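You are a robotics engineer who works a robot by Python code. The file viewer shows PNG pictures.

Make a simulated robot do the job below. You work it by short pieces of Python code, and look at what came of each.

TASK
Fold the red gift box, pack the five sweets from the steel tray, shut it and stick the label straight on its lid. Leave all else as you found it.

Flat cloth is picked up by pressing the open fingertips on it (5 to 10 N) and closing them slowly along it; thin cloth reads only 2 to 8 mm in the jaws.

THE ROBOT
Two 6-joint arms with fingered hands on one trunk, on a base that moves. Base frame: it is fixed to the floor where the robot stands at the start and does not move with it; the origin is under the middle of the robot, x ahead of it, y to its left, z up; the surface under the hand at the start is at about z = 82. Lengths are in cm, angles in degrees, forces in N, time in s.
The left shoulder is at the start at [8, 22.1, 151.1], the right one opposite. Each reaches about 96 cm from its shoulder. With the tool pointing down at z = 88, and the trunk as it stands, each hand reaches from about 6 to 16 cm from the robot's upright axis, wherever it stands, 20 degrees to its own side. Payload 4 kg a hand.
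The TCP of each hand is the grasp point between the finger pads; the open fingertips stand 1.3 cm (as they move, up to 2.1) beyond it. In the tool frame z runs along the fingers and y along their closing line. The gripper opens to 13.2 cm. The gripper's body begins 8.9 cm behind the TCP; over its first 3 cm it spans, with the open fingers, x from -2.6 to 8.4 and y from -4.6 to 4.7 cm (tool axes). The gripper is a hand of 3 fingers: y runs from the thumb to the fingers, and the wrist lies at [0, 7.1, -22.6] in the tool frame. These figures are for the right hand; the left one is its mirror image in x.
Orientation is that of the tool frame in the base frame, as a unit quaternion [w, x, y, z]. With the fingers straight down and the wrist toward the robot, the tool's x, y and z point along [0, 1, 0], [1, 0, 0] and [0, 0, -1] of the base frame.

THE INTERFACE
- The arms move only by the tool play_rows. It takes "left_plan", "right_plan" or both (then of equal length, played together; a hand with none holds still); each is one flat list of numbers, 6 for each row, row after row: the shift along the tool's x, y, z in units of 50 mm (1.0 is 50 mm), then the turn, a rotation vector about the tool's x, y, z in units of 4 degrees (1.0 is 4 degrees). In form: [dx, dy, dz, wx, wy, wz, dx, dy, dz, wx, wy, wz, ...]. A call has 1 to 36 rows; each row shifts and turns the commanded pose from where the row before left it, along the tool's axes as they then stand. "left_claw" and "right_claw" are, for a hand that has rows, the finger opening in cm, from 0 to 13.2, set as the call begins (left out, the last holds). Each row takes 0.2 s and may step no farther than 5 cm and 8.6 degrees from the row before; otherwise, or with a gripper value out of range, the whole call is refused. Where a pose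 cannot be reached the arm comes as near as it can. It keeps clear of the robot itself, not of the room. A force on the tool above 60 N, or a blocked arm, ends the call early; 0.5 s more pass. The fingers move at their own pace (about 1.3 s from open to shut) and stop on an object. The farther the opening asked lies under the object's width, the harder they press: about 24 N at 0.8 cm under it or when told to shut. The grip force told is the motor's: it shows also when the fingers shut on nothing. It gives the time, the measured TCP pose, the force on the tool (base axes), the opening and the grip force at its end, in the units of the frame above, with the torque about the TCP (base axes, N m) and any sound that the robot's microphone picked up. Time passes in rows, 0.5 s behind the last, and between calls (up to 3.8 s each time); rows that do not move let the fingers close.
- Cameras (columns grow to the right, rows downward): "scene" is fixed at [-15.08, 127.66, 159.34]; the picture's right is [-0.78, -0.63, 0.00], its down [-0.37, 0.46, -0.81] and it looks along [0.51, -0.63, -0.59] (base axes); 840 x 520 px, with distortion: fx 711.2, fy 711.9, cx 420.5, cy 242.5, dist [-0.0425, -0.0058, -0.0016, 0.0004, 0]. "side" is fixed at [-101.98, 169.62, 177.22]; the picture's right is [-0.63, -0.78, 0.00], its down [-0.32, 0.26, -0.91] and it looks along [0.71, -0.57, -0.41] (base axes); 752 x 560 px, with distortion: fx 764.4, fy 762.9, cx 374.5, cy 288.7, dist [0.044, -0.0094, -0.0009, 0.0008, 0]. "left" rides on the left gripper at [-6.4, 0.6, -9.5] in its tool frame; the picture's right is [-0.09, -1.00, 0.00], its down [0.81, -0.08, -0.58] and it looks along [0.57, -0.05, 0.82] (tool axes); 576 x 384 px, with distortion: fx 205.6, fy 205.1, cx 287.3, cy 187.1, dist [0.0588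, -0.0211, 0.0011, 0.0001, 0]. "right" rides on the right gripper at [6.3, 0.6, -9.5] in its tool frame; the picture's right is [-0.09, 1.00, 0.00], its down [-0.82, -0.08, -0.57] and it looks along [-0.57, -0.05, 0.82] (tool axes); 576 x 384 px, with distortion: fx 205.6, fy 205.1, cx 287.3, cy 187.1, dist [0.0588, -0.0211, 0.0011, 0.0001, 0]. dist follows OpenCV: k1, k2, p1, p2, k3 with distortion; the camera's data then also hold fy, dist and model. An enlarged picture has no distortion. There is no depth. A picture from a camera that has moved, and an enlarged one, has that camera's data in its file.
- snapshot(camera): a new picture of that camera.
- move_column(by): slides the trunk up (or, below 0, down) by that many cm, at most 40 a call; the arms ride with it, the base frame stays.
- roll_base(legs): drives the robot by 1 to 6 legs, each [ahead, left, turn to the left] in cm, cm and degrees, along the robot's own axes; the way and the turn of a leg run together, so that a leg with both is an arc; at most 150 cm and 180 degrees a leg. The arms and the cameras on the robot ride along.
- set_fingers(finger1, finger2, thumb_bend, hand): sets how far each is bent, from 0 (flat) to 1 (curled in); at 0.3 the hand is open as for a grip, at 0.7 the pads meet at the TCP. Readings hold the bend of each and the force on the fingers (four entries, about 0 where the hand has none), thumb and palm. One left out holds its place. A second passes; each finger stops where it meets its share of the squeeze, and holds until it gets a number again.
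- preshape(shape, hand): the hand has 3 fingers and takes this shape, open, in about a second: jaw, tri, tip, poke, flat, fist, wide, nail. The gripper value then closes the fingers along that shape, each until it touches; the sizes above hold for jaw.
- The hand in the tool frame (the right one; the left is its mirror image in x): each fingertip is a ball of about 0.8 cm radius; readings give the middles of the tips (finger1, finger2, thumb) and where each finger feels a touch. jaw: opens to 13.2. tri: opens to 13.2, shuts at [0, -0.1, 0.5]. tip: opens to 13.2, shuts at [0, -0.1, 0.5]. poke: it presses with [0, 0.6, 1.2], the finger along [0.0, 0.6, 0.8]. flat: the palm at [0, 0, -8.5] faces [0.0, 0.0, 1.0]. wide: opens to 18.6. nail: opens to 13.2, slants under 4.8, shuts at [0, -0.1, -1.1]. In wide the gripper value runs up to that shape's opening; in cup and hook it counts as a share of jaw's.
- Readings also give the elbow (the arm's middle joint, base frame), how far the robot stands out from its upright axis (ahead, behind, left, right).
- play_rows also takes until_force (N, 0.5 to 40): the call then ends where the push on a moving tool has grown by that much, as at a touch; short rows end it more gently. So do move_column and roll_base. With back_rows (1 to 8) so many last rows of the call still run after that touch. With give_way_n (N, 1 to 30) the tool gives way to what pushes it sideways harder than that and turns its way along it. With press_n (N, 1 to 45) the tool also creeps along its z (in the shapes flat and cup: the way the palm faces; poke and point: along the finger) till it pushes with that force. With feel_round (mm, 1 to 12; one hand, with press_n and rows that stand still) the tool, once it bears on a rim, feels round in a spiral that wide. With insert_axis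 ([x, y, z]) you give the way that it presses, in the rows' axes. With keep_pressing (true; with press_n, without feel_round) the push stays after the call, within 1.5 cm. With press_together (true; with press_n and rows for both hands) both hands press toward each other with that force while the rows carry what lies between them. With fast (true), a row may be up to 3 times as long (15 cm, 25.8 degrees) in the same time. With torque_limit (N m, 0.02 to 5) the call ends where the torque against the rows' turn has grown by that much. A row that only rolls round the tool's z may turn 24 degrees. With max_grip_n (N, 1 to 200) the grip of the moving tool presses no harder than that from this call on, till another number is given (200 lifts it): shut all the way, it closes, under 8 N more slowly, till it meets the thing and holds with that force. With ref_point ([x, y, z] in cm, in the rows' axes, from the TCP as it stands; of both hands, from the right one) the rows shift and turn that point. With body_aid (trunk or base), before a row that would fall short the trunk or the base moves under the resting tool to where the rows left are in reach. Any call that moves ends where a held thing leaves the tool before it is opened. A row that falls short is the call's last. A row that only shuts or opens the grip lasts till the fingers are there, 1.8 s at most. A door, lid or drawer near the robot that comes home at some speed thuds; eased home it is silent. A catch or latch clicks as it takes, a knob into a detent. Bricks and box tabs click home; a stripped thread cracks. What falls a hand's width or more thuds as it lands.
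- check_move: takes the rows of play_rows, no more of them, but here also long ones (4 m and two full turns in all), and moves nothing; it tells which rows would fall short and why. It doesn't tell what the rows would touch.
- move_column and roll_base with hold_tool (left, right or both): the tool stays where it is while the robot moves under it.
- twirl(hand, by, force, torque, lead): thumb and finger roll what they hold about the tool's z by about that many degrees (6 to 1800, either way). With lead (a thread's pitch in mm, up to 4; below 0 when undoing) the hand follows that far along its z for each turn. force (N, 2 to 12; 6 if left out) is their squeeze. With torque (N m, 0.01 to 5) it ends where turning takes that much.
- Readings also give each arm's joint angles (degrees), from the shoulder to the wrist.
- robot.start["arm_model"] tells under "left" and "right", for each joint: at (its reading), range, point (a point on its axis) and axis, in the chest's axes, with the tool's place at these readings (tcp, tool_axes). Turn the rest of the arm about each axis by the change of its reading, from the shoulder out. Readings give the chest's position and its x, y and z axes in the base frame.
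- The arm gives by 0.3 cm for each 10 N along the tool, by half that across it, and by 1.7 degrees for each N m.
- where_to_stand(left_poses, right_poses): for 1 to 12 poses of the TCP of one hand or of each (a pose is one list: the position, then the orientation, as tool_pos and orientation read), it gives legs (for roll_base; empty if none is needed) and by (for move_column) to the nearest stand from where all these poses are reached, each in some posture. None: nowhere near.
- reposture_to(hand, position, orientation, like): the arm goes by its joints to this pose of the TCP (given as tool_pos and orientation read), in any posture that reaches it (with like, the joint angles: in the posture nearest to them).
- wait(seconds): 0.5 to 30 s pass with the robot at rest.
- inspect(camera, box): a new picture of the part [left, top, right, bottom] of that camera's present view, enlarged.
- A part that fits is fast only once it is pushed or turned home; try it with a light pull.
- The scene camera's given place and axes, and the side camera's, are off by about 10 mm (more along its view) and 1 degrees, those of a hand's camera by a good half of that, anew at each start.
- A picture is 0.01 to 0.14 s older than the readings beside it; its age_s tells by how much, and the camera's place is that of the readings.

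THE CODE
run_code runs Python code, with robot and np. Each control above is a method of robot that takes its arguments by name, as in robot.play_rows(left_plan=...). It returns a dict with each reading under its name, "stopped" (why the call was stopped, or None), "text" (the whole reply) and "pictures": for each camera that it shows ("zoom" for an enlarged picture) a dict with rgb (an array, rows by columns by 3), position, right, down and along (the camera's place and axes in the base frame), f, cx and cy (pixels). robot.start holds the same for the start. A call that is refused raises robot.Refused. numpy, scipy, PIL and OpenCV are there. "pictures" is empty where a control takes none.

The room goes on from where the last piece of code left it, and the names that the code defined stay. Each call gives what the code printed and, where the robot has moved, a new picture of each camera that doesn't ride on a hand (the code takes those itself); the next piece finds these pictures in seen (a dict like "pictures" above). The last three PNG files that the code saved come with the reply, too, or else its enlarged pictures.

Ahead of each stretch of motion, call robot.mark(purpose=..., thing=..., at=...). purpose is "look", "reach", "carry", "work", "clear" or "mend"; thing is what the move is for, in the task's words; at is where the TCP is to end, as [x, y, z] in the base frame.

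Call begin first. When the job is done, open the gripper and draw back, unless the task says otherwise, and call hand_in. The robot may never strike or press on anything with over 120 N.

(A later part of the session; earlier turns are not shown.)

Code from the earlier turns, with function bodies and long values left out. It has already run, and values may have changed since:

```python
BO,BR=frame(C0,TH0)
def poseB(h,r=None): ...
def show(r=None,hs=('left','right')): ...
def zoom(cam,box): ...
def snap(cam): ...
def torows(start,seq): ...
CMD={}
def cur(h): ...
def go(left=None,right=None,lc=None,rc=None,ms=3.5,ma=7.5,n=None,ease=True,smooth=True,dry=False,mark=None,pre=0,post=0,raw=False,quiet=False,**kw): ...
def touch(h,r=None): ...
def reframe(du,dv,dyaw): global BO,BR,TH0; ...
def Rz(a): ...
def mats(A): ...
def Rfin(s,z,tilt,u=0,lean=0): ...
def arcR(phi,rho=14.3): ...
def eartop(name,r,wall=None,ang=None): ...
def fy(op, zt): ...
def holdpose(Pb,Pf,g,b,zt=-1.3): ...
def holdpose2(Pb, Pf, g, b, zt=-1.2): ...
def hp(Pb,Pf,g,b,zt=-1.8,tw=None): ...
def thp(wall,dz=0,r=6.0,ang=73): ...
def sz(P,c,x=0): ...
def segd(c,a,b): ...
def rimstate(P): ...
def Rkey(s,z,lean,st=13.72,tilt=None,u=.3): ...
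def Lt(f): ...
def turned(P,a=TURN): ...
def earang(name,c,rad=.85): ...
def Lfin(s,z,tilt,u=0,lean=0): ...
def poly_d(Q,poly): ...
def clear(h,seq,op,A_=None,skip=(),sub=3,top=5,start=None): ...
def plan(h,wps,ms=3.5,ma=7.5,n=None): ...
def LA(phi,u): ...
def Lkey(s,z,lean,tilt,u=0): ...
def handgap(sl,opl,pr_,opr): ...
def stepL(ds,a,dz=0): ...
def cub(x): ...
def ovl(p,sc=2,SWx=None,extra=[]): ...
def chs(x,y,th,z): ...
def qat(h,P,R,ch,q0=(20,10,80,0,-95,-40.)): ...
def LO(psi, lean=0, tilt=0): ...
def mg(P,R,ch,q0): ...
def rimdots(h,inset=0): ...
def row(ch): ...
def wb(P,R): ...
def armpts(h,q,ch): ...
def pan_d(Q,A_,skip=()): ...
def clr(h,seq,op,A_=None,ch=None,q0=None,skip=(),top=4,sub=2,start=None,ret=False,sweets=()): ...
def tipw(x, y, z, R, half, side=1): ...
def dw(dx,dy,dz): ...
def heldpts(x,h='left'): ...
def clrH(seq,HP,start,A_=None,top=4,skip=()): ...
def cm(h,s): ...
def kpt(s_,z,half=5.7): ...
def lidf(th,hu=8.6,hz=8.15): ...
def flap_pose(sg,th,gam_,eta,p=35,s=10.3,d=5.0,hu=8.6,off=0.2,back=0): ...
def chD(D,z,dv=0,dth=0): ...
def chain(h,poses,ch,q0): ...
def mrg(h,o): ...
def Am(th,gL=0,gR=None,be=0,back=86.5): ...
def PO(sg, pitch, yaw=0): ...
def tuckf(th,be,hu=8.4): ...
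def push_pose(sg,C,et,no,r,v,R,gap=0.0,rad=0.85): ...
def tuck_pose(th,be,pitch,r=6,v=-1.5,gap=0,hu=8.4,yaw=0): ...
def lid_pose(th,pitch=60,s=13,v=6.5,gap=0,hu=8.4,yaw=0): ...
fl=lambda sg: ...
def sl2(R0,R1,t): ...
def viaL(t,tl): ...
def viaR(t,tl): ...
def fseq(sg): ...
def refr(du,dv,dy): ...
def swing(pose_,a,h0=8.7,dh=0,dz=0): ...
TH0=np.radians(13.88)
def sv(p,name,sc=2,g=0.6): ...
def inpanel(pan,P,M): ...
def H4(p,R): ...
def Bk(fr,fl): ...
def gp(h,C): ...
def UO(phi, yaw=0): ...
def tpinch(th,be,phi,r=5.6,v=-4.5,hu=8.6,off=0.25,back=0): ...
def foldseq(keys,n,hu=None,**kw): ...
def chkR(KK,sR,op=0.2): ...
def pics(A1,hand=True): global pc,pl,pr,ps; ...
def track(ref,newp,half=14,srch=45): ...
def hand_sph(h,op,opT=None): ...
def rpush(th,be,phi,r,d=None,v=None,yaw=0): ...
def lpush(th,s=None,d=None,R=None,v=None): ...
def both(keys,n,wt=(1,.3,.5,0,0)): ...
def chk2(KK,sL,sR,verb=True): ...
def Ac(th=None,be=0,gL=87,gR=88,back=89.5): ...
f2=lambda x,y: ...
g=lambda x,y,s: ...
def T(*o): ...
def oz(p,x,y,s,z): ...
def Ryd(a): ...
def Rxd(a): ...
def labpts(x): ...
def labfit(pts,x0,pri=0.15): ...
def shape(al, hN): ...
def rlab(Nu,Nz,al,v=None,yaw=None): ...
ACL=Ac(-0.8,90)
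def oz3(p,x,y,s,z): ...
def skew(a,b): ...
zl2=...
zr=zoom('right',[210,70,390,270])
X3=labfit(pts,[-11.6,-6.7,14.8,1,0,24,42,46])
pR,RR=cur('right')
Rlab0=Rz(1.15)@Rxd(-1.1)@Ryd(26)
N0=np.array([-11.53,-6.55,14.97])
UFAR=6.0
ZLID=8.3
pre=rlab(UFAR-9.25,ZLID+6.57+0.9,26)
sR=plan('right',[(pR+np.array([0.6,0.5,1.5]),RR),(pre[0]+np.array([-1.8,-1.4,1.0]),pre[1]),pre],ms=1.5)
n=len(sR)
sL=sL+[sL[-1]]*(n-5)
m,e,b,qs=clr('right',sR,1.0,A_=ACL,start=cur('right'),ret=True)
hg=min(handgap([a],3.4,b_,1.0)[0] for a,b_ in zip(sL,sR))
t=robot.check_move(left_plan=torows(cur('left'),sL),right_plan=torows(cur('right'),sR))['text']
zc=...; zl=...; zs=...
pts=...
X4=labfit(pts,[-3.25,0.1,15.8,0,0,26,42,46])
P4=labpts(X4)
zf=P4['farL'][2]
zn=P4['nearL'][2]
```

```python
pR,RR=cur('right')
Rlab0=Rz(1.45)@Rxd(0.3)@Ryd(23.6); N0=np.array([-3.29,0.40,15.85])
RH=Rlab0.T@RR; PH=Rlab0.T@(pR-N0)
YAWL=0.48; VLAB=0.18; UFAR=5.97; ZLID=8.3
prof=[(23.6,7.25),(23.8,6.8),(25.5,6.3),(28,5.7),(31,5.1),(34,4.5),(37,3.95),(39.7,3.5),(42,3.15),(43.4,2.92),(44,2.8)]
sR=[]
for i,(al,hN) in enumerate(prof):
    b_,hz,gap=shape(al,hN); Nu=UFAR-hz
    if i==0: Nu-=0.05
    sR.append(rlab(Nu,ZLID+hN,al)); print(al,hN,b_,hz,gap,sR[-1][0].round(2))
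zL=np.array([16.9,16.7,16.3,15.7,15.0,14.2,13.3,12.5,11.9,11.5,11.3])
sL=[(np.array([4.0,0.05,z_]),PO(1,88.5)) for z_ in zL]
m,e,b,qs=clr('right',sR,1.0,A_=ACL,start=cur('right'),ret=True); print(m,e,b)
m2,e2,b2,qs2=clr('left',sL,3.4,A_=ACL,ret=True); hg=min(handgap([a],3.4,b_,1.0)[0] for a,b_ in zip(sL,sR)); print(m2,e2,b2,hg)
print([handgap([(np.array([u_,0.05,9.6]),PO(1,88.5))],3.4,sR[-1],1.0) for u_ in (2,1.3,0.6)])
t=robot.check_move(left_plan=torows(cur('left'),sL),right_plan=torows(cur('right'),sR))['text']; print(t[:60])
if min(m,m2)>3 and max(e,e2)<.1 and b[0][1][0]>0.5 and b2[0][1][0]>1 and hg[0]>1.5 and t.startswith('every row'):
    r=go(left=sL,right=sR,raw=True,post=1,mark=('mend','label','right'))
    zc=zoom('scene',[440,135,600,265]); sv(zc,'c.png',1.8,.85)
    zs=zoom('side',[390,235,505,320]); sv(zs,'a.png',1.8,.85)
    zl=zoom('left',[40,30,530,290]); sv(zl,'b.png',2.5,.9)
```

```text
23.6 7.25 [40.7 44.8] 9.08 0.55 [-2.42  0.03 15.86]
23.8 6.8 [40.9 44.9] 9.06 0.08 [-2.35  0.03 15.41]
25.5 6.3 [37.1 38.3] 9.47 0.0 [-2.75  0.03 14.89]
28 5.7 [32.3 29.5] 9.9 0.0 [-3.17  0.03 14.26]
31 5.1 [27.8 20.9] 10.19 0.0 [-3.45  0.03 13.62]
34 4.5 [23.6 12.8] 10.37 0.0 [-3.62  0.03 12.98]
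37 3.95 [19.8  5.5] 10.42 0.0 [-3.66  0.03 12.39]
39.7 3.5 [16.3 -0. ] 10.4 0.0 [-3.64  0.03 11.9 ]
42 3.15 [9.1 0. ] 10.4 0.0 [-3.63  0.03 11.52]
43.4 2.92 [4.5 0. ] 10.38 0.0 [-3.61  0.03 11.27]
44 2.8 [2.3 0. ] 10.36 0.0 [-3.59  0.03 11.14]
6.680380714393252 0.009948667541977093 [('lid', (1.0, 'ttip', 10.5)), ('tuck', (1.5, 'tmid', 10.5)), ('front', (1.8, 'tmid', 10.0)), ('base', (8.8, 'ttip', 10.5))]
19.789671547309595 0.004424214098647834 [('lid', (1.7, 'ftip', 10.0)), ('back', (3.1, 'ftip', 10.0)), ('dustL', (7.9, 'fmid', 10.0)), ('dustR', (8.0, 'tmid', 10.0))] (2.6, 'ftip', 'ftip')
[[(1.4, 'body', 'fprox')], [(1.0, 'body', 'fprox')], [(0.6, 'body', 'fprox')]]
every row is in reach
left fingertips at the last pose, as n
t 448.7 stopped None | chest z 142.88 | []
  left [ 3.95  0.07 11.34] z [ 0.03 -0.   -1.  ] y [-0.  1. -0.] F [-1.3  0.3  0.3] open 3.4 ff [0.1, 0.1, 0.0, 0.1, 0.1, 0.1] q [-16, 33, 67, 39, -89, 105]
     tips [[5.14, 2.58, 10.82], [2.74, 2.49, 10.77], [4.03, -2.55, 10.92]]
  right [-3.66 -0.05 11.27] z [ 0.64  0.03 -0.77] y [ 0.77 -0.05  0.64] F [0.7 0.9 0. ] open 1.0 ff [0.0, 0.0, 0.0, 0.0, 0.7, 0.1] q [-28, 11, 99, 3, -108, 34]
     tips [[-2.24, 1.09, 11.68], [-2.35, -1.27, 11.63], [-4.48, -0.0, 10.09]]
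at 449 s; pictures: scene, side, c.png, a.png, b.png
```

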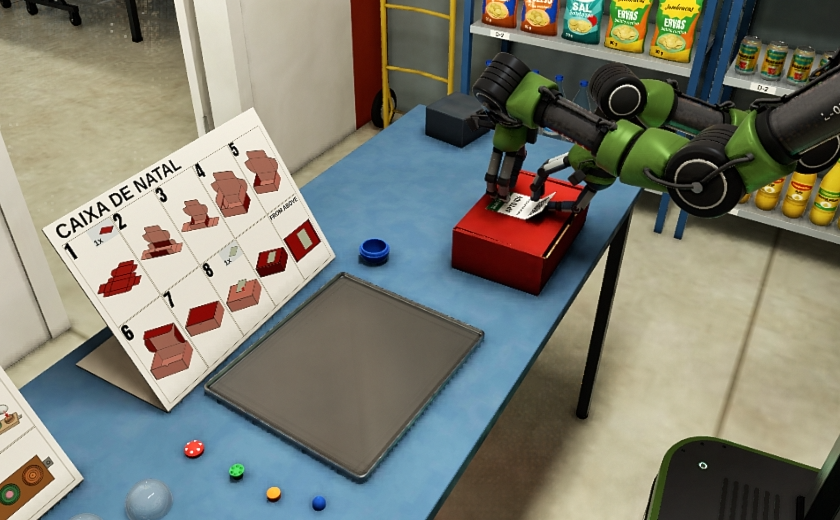

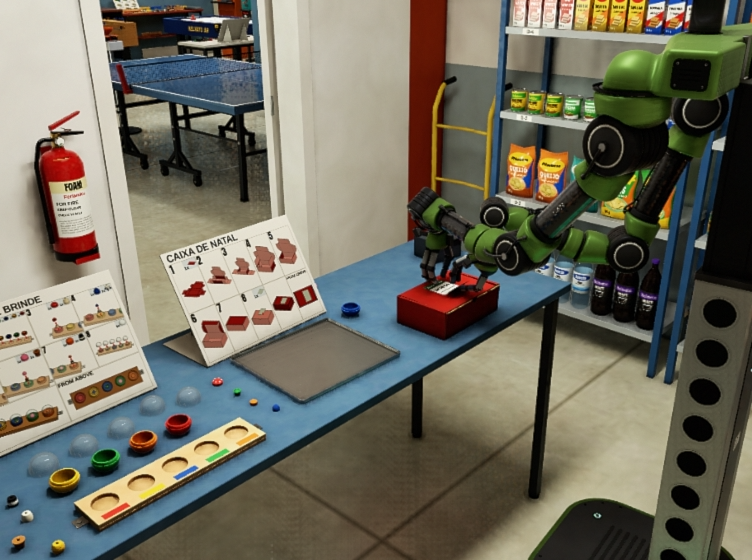

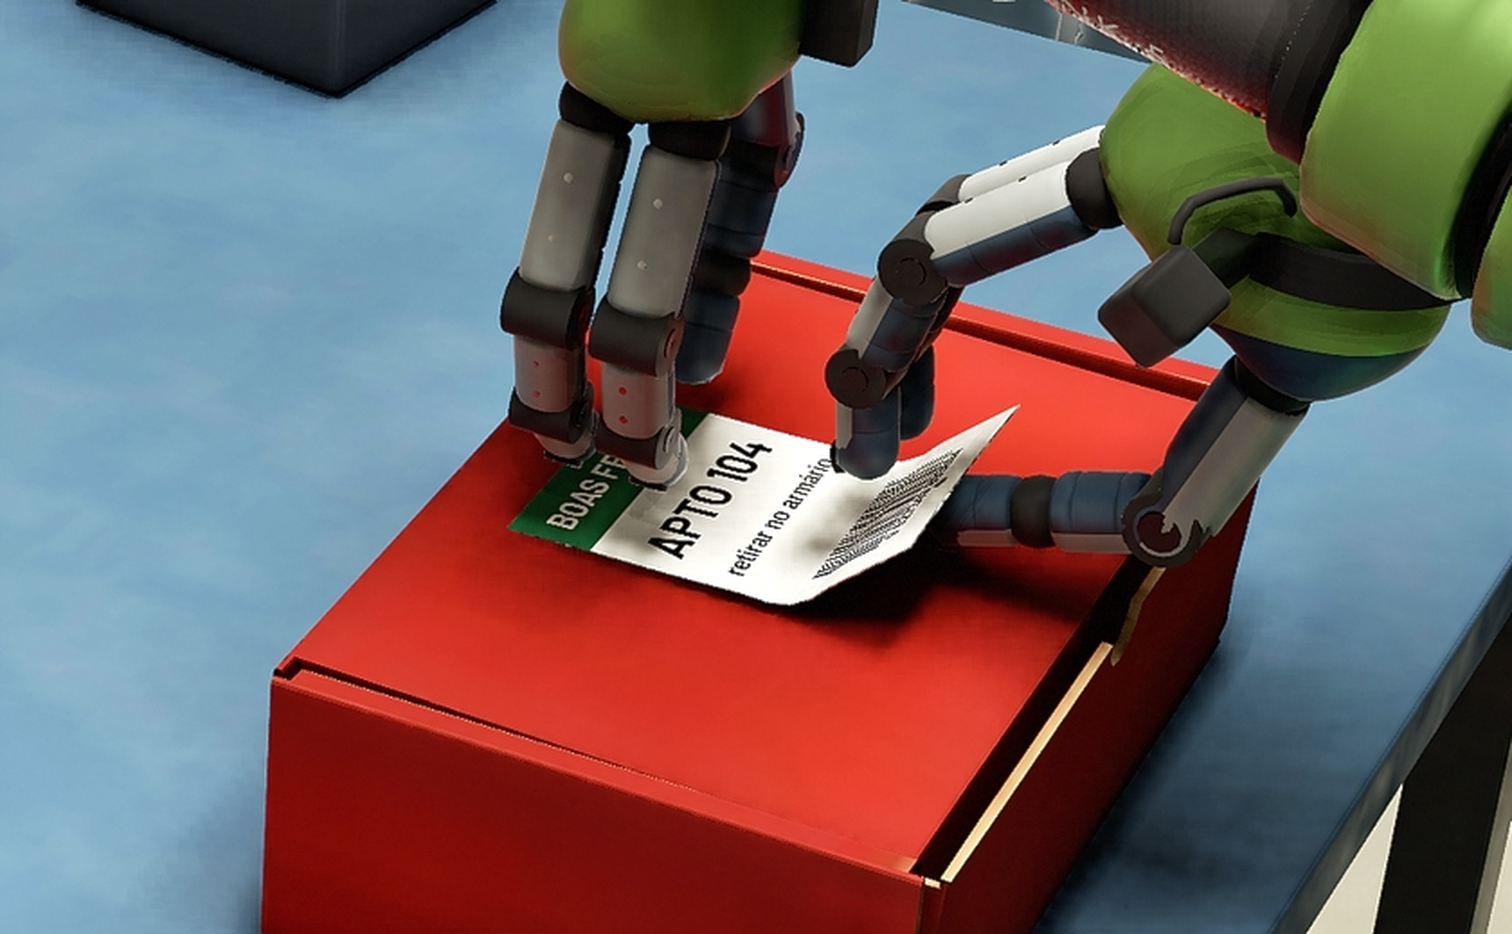

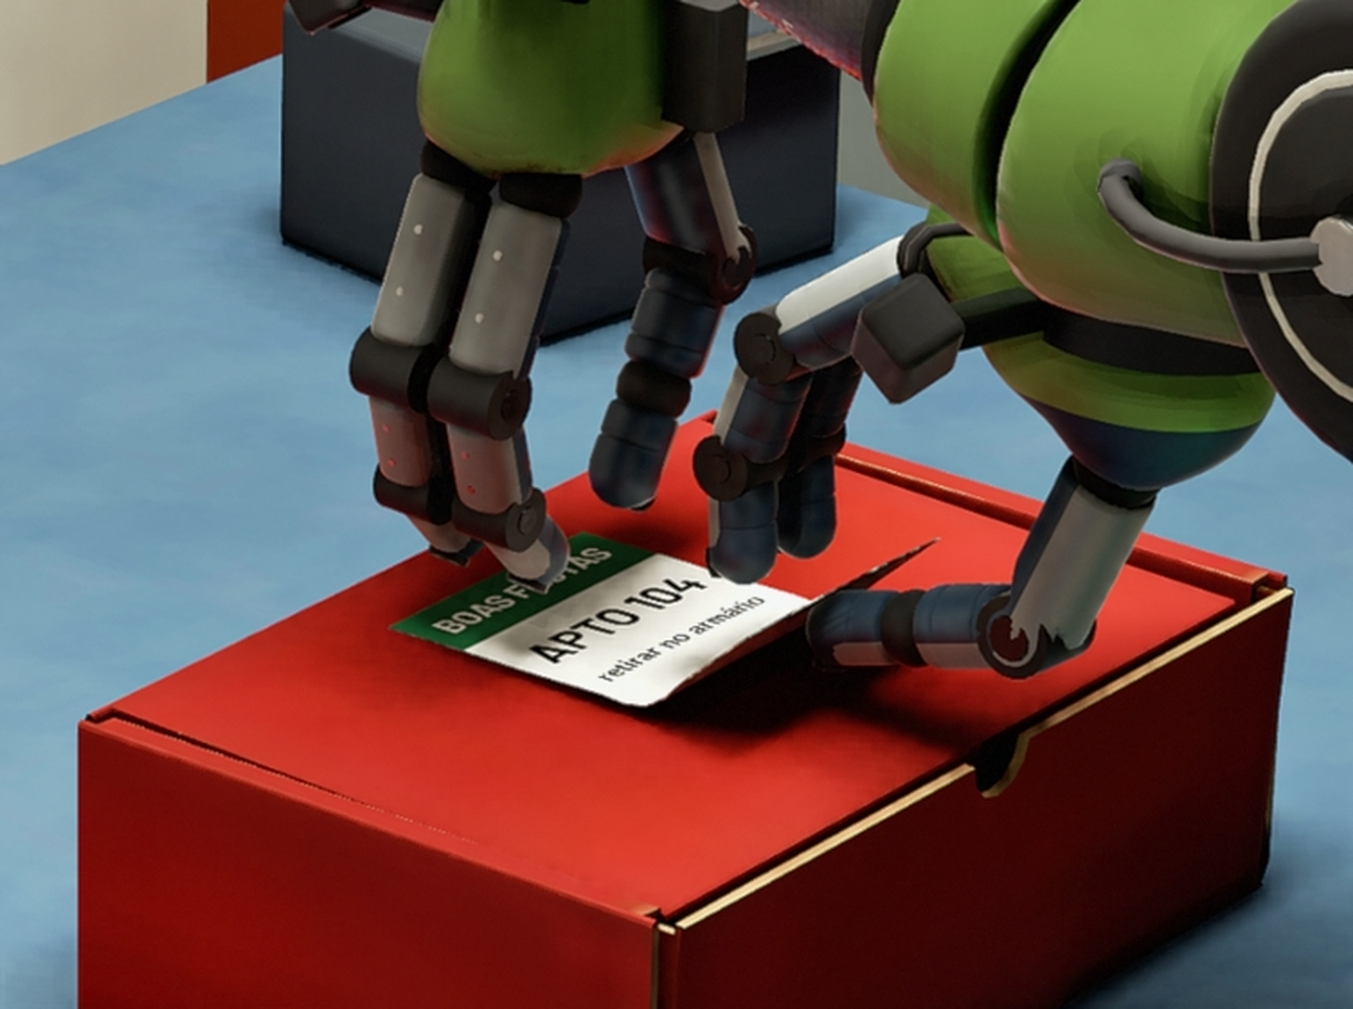

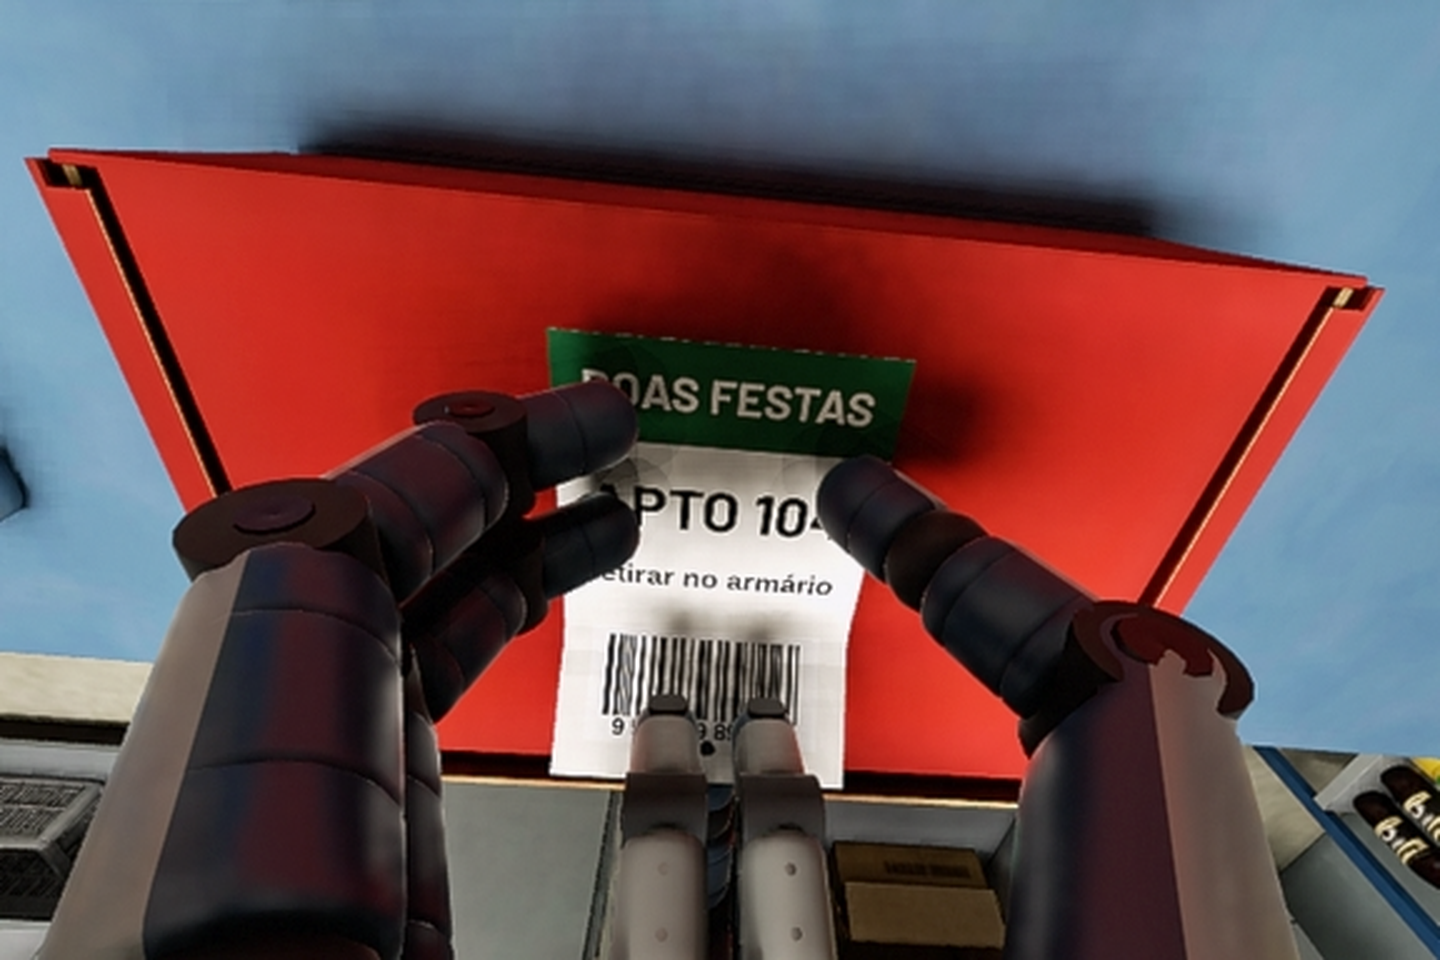

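```python
print('label far',skew(oz3(zl,547,327,2.5,8.35),oz3(zl,917,360,2.5,8.35)),'near',skew(oz3(zl,550,773,2.5,11.1),oz3(zl,843,787,2.5,11.1)))
print('lid back',skew(oz3(zl,24,158,2.5,8.55),oz3(zl,1385,289,2.5,8.55)),'front',skew(oz3(zl,438,749,2.5,8.05),oz3(zl,1022,777,2.5,8.05)))
print('sides',oz(zl,94,167,2.5,8.35),oz(zl,228,487,2.5,8.25),oz(zl,1326,286,2.5,8.35),oz(zl,1142,599,2.5,8.25))
print('scene far',oz(zc,507,529,1.8,8.35),'side',oz(zs,389,630,1.8,8.35),oz(zs,573,532,1.8,8.35))
pts={'farL':[(zc,507,529,1.8),(zs,389,630,1.8),(zl,547,327,2.5)],'farR':[(zs,573,532,1.8),(zl,917,360,2.5)],
'nearL':[(zc,912,549,1.8),(zl,550,773,2.5)],'nearR':[(zc,1019,404,1.8),(zs,941,538,1.8),(zl,843,787,2.5)],'hingeL':[(zc,795,606,1.8),(zs,655,708,1.8)]}
X5=labfit(pts,[-4.4,0.1,11.1,0,0,44,3,0]); print({k:v.round(2).tolist() for k,v in labpts(X5).items()})
pr=snap('right'); zr=zoom('right',[200,60,400,270]); sv(zr,'a.png',2.2,.7)
```

```text
label far (0.34, array([5.73, 0.08, 8.35]), 7.75) near (0.77, array([-4.98,  0.03, 11.1 ]), 7.83)
lid back (0.47, array([7.91, 0.16, 8.55]), 25.41) front (0.88, array([-8.07, -1.36,  8.05]), 19.7)
sides [ 7.76 11.88  8.35] [ 1.25 11.82  8.25] [  7.94 -11.53   8.35] [ -0.   -11.59   8.25]
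scene far [6.2  3.85 8.35] side [6.12 3.91 8.35] [ 6.37 -3.66  8.35]
[-4.46  0.16 11.26  0.61 -0.35 41.94 -0.55  3.28] offs [ 0.07 -0.06 -0.12 -0.21  0.17  0.01] rms 0.83
{'nearL': [-4.5, 3.94, 11.24], 'nearR': [-4.42, -3.62, 11.29], 'hingeL': [-1.67, 3.96, 8.7], 'hingeR': [-1.59, -3.6, 8.74], 'h2L': [2.14, 4.0, 8.73], 'h2R': [2.22, -3.56, 8.78], 'farL': [5.94, 4.04, 8.51], 'farR': [6.02, -3.52, 8.56]}
at 449 s; pictures: a.png
```

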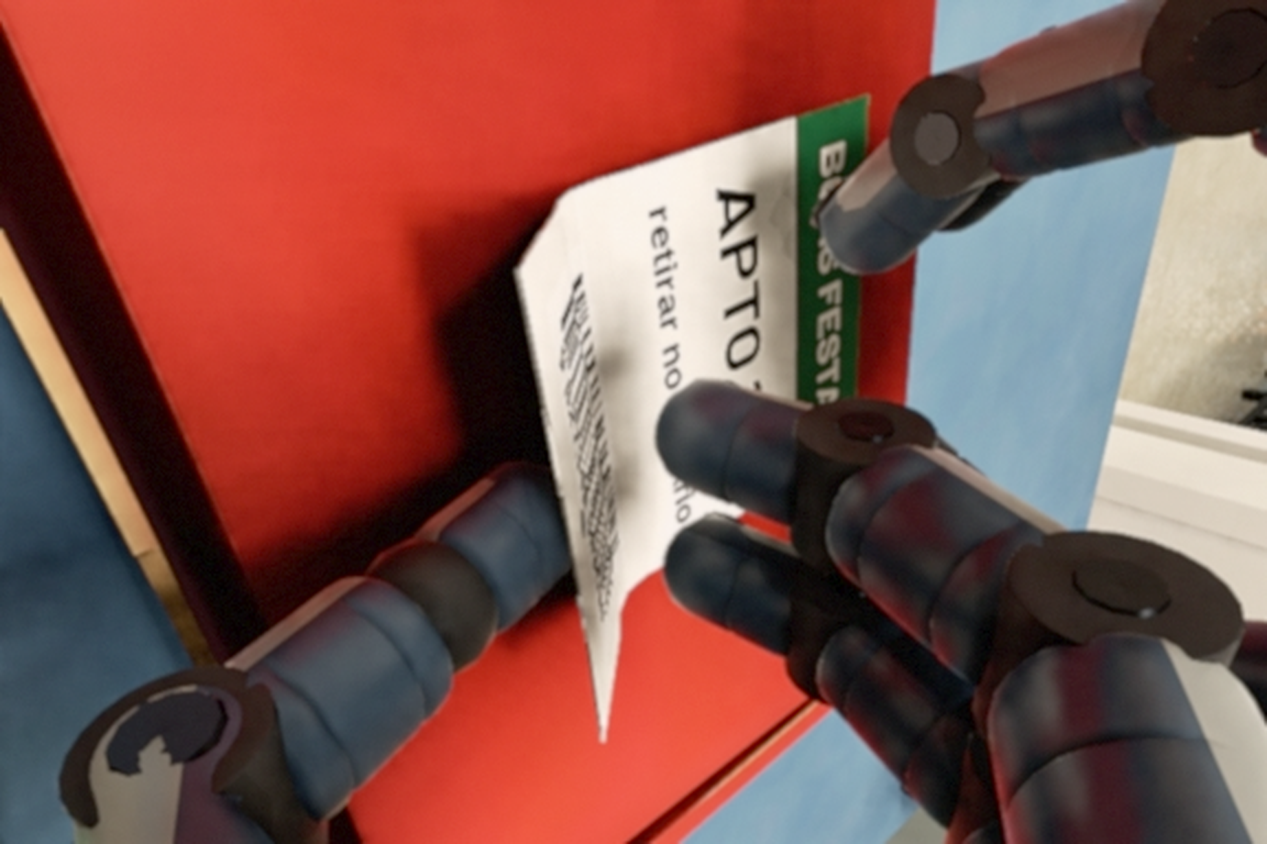

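```python
pR,RR=cur('right'); RL=PO(1,88.5)
path=[(3.95,10.7),(3.95,10.2),(3.95,9.8),(3.95,9.45),(3.95,9.15),(3.95,9.0)]+[(3.95,9.0)]*5+[(3.95,9.6),(3.9,10.3),(3.2,10.7),(2.0,10.7),(1.15,10.3),(1.05,9.8),(1.05,9.4),(1.05,9.05),(1.05,8.8)]+[(1.05,8.8)]*5
sL=[(np.array([u_,0.1,z_]),RL) for u_,z_ in path]
sR=[(pR+np.array([0,0,-0.18]),RR)]+[(pR+np.array([0,0,-0.35]),RR)]*(len(sL)-1)
hg=min(handgap([a],3.4,b_,1.0)[0] for a,b_ in zip(sL,sR)); print(hg)
m2,e2,b2,qs2=clr('left',sL,3.4,A_=ACL,skip=('lid',),ret=True); print(m2,e2,b2)
t=robot.check_move(left_plan=torows(cur('left'),sL),right_plan=torows(cur('right'),sR))['text']; print(t[:60])
if m2>3 and e2<.1 and hg[0]>0.3 and t.startswith('every row'):
    r=go(left=sL,right=sR,raw=True,mark=('work','label','left'))
    print(touch('left'),touch('right'))
    zc=zoom('scene',[440,135,600,265]); sv(zc,'c.png',1.8,.85)
    zs=zoom('side',[390,235,505,320]); sv(zs,'a.png',1.8,.85)
    zl=zoom('left',[20,0,550,290]); sv(zl,'b.png',2.5,.9)
```

```text
(0.4, 'body', 'fprox')
25.33556065930445 0.007569185755740563 [('back', (2.1, 'ftip', 10.0)), ('tuck', (6.6, 'ftip', 24.0)), ('dustL', (6.7, 'fmid', 19.0)), ('inL', (6.9, 'fmid', 24.0))]
every row is in reach
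left fingertips at the last pose, as n
t 455.0 stopped None | chest z 142.96 | []
  left [1.11 0.39 9.53] z [ 0.03  0.   -1.  ] y [-0.  1.  0.] F [-2.6  4.5 18.9] open 3.31 ff [6.3, 6.3, 0.0, 0.0, 6.4, 0.0] q [-17, 28, 72, 38, -89, 105]
     tips [[2.32, 2.7, 9.15], [-0.07, 2.82, 9.09], [1.14, -1.61, 9.29]]
  right [-3.32  0.02 10.93] z [ 0.64  0.03 -0.77] y [ 0.77 -0.05  0.64] F [ 0.1 -0.2 -0.1] open 0.88 ff [0.0, 0.0, 0.0, 0.0, 0.0, 0.1] q [-28, 12, 98, 3, -108, 34]
     tips [[-1.9, 1.15, 11.34], [-2.02, -1.2, 11.3], [-4.18, 0.14, 9.63]]
[([2.28, 2.57, 8.28], [-0.04, -0.13, -0.87]), ([-0.2, 2.62, 8.18], [-0.13, -0.2, -0.9]), ([0.97, -1.62, 8.22], [-0.18, -0.02, -1.07])] None
at 455 s; pictures: scene, side, c.png, a.png, b.png
```

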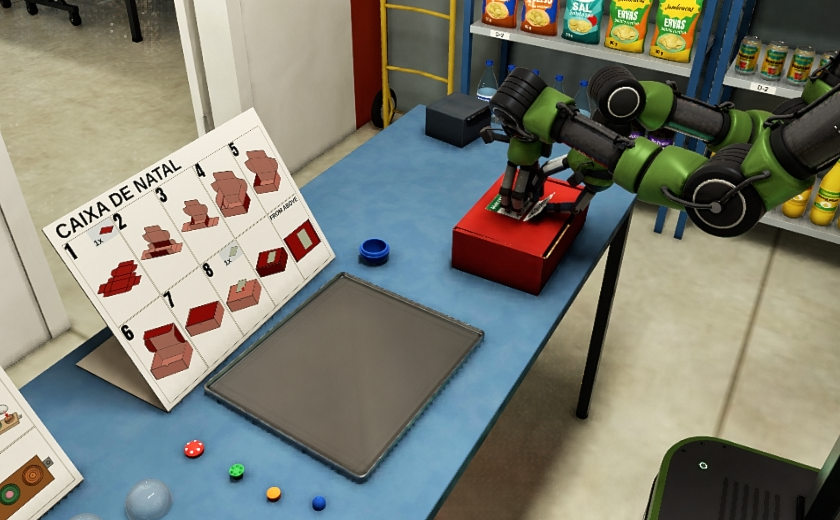

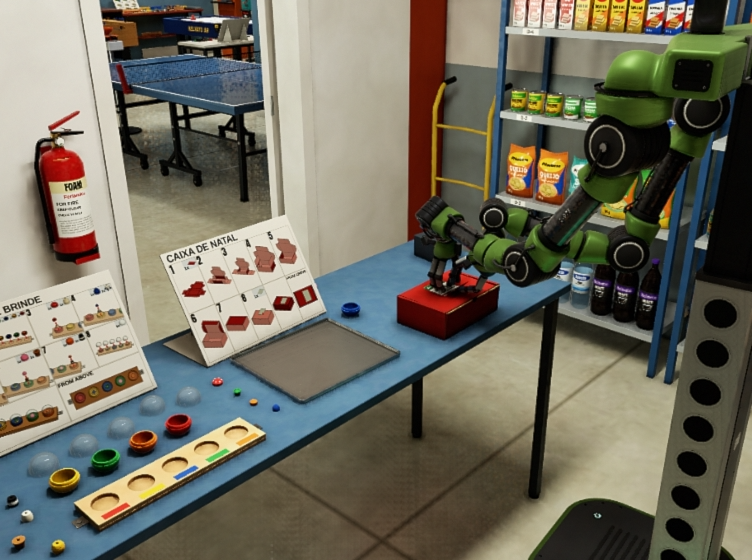

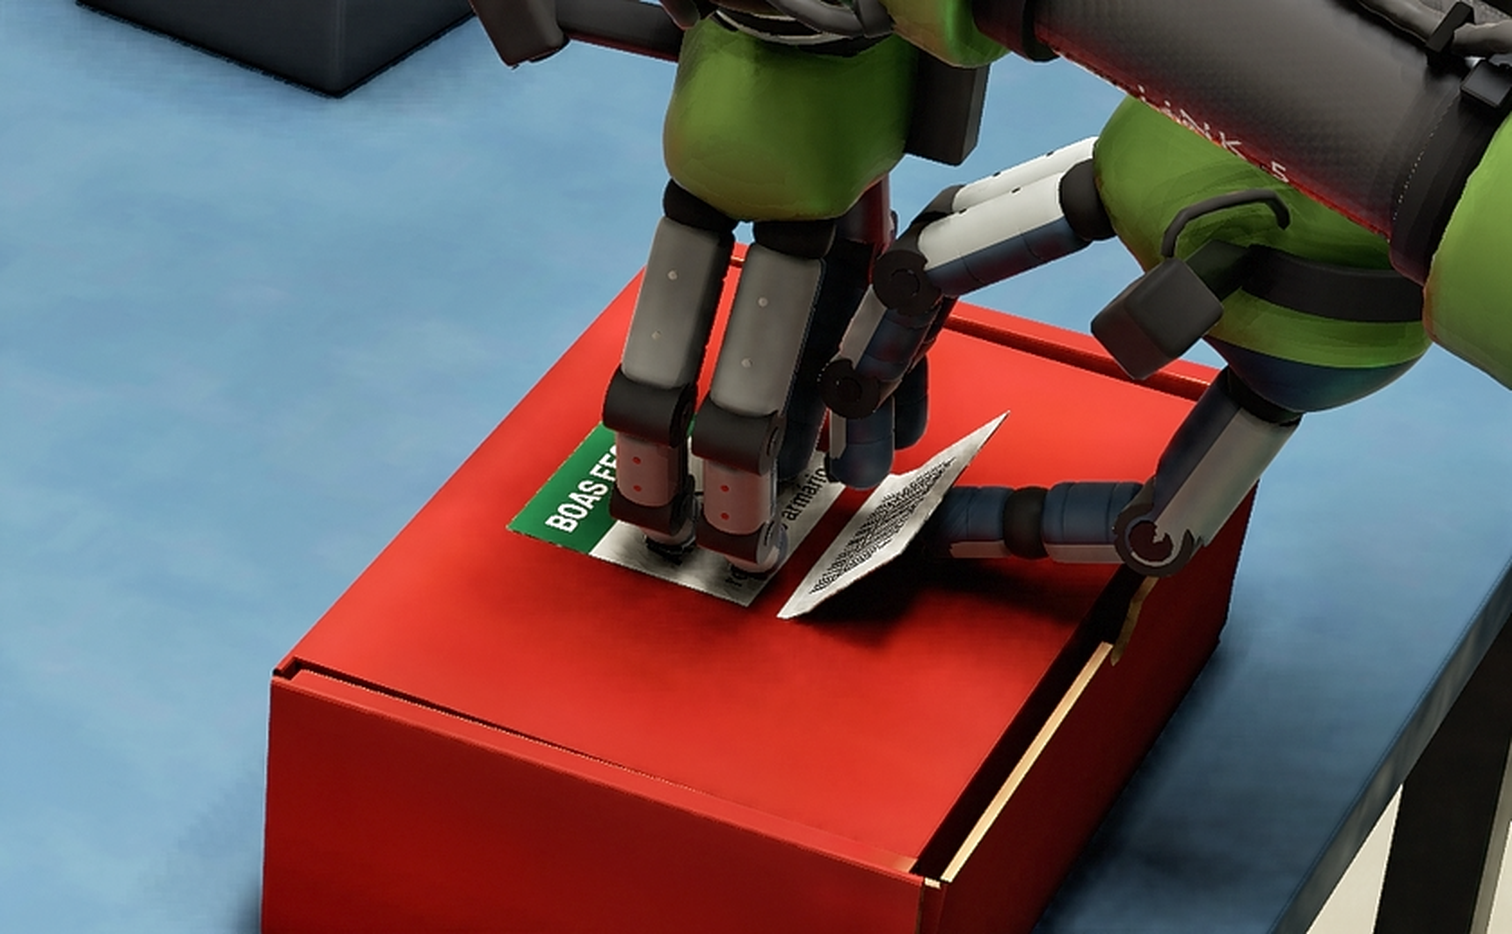

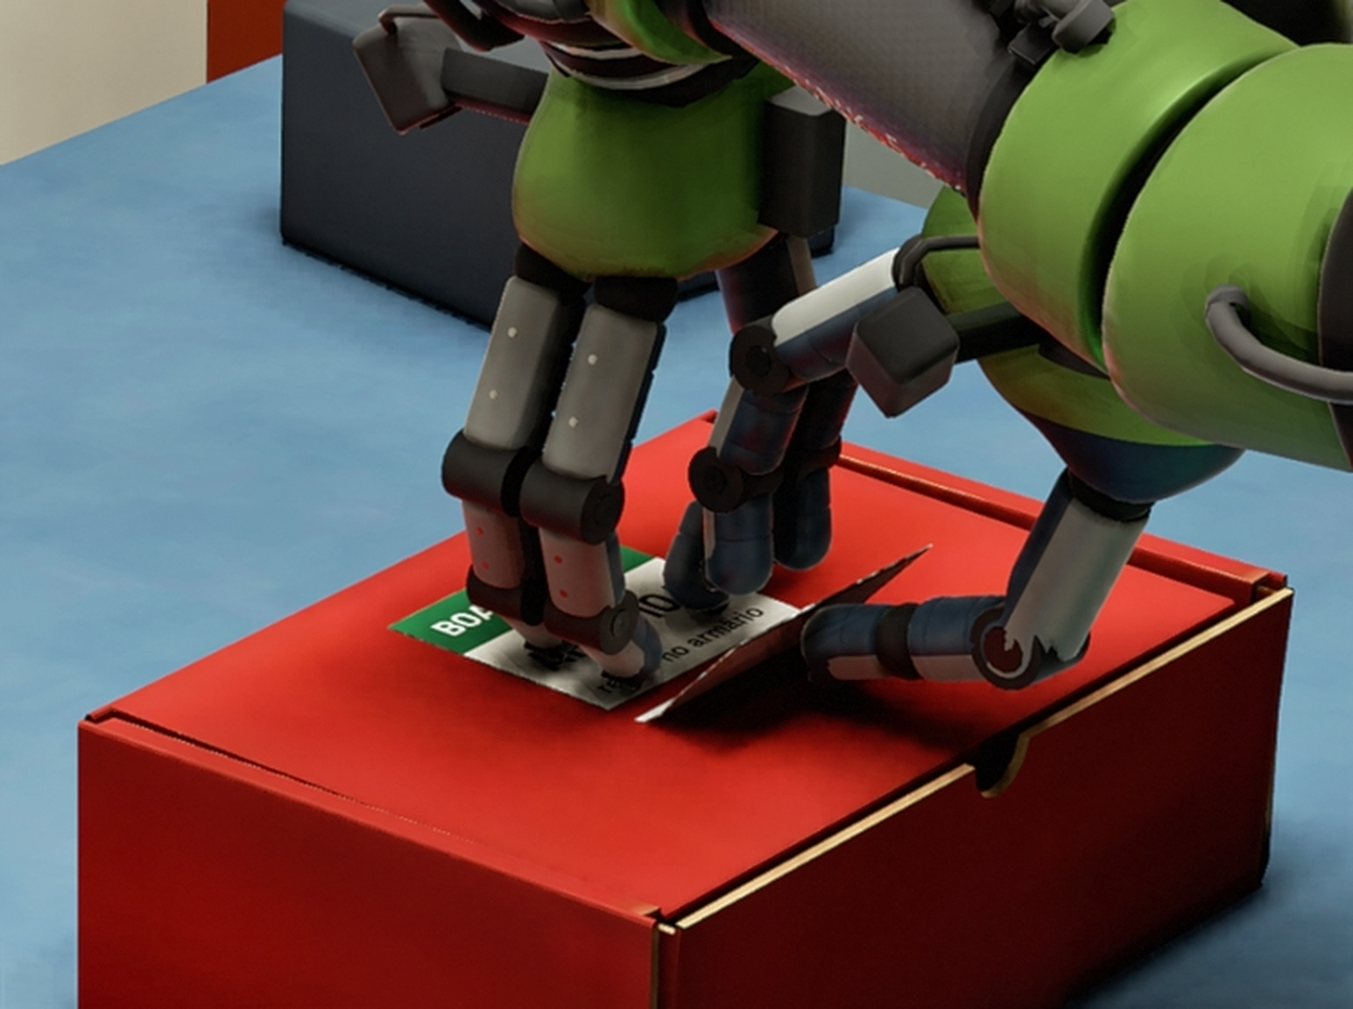

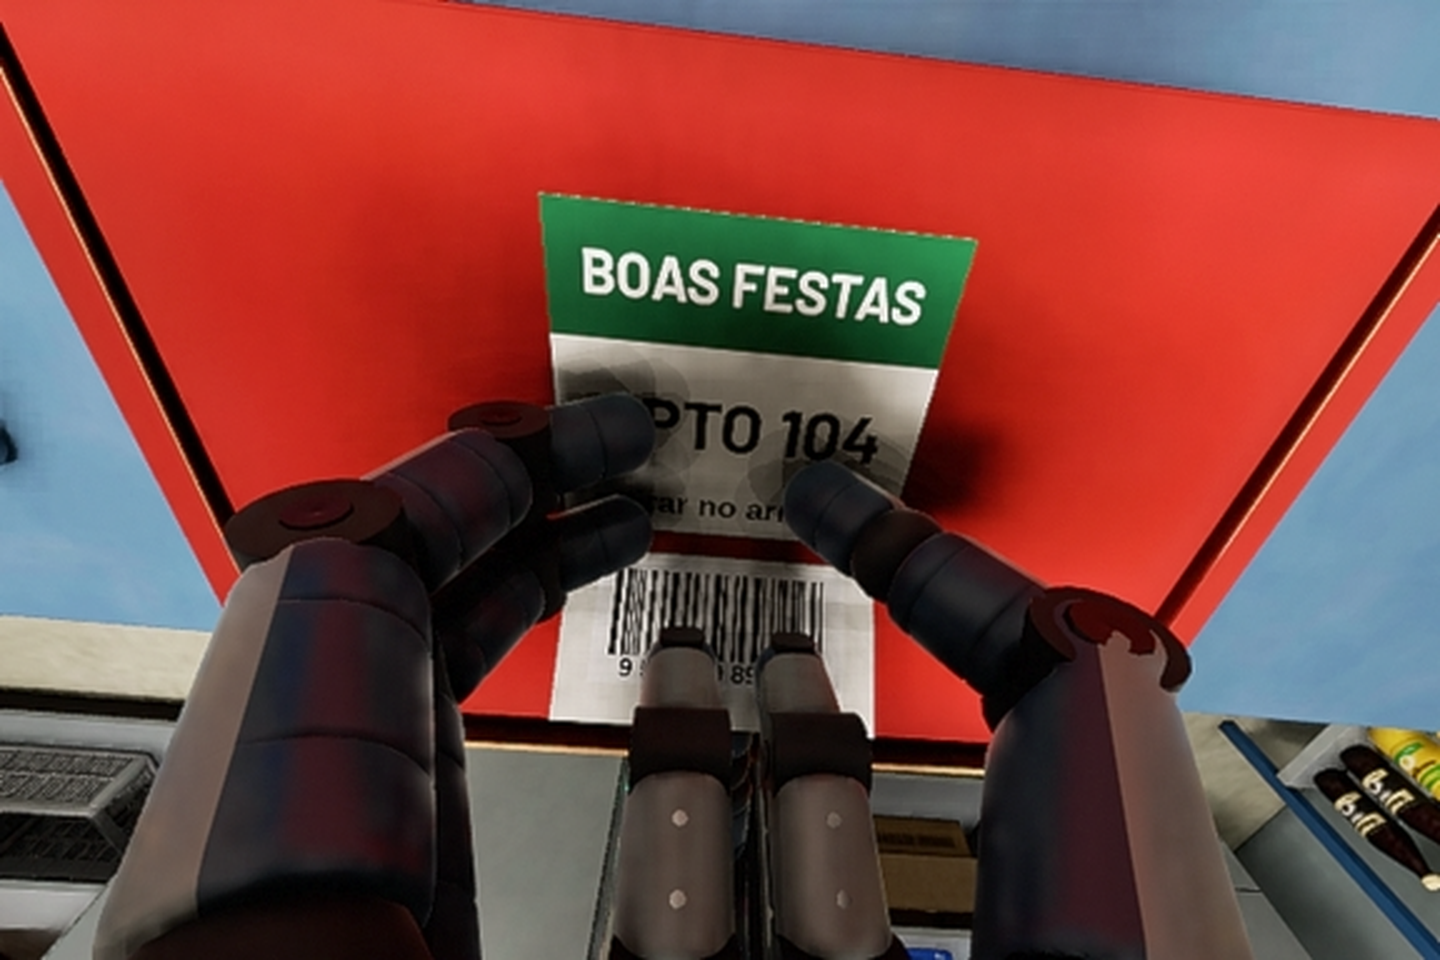

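```python
pR,RR=cur('right')
offs=[[-0.2,0,0],[-0.5,0,0],[-0.85,0,0],[-1.25,0,0],[-1.7,0,0],[-2.2,0,0.05],[-2.7,0,0.1],[-3.2,0,0.2],[-3.6,0,0.3]]
sR=[(pR+np.array(o),RR) for o in offs]
m,e,b,qs=clr('right',sR,1.0,A_=ACL,ret=True); print(m,e,b)
if m>3 and e<.1 and b[0][1][0]>0.3:
    r=go(right=sR,raw=True,until_force=7,mark=('clear','label','right'))
    show(r,['left'])
    zc=zoom('scene',[440,135,600,265]); sv(zc,'c.png',1.8,.85)
    zs=zoom('side',[390,235,505,320]); sv(zs,'a.png',1.8,.85)
    zl=zoom('left',[20,0,550,290]); sv(zl,'b.png',2.5,.9)
```

```text
5.778008434595961 0.003367216742093431 [('lid', (0.6, 'ttip', 0.0)), ('tuck', (0.9, 'ttip', 4.0)), ('front', (1.0, 'tmid', 4.0)), ('base', (8.5, 'ttip', 4.0))]
t 457.3 stopped None | chest z 142.96 | []
  right [-7.21 -0.08 11.18] z [ 0.64  0.03 -0.77] y [ 0.77 -0.05  0.64] F [-0.6  0.5  0.3] open 0.88 ff [0.0, 0.0, 0.0, 0.0, 0.0, 0.0] q [-30, 7, 104, 3, -110, 36]
     tips [[-5.79, 1.06, 11.59], [-5.9, -1.3, 11.55], [-8.07, 0.05, 9.88]]
t 457.3 stopped None | chest z 142.96 | []
  left [1.11 0.39 9.54] z [ 0.03  0.   -1.  ] y [-0.  1.  0.] F [-1.9  5.4 17.9] open 3.31 ff [6.0, 6.2, 0.0, 0.0, 6.6, 0.0] q [-17, 28, 72, 38, -88, 105]
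     tips [[2.32, 2.7, 9.16], [-0.07, 2.82, 9.1], [1.14, -1.61, 9.3]]
at 457 s; pictures: scene, side, c.png, a.png, b.png
```

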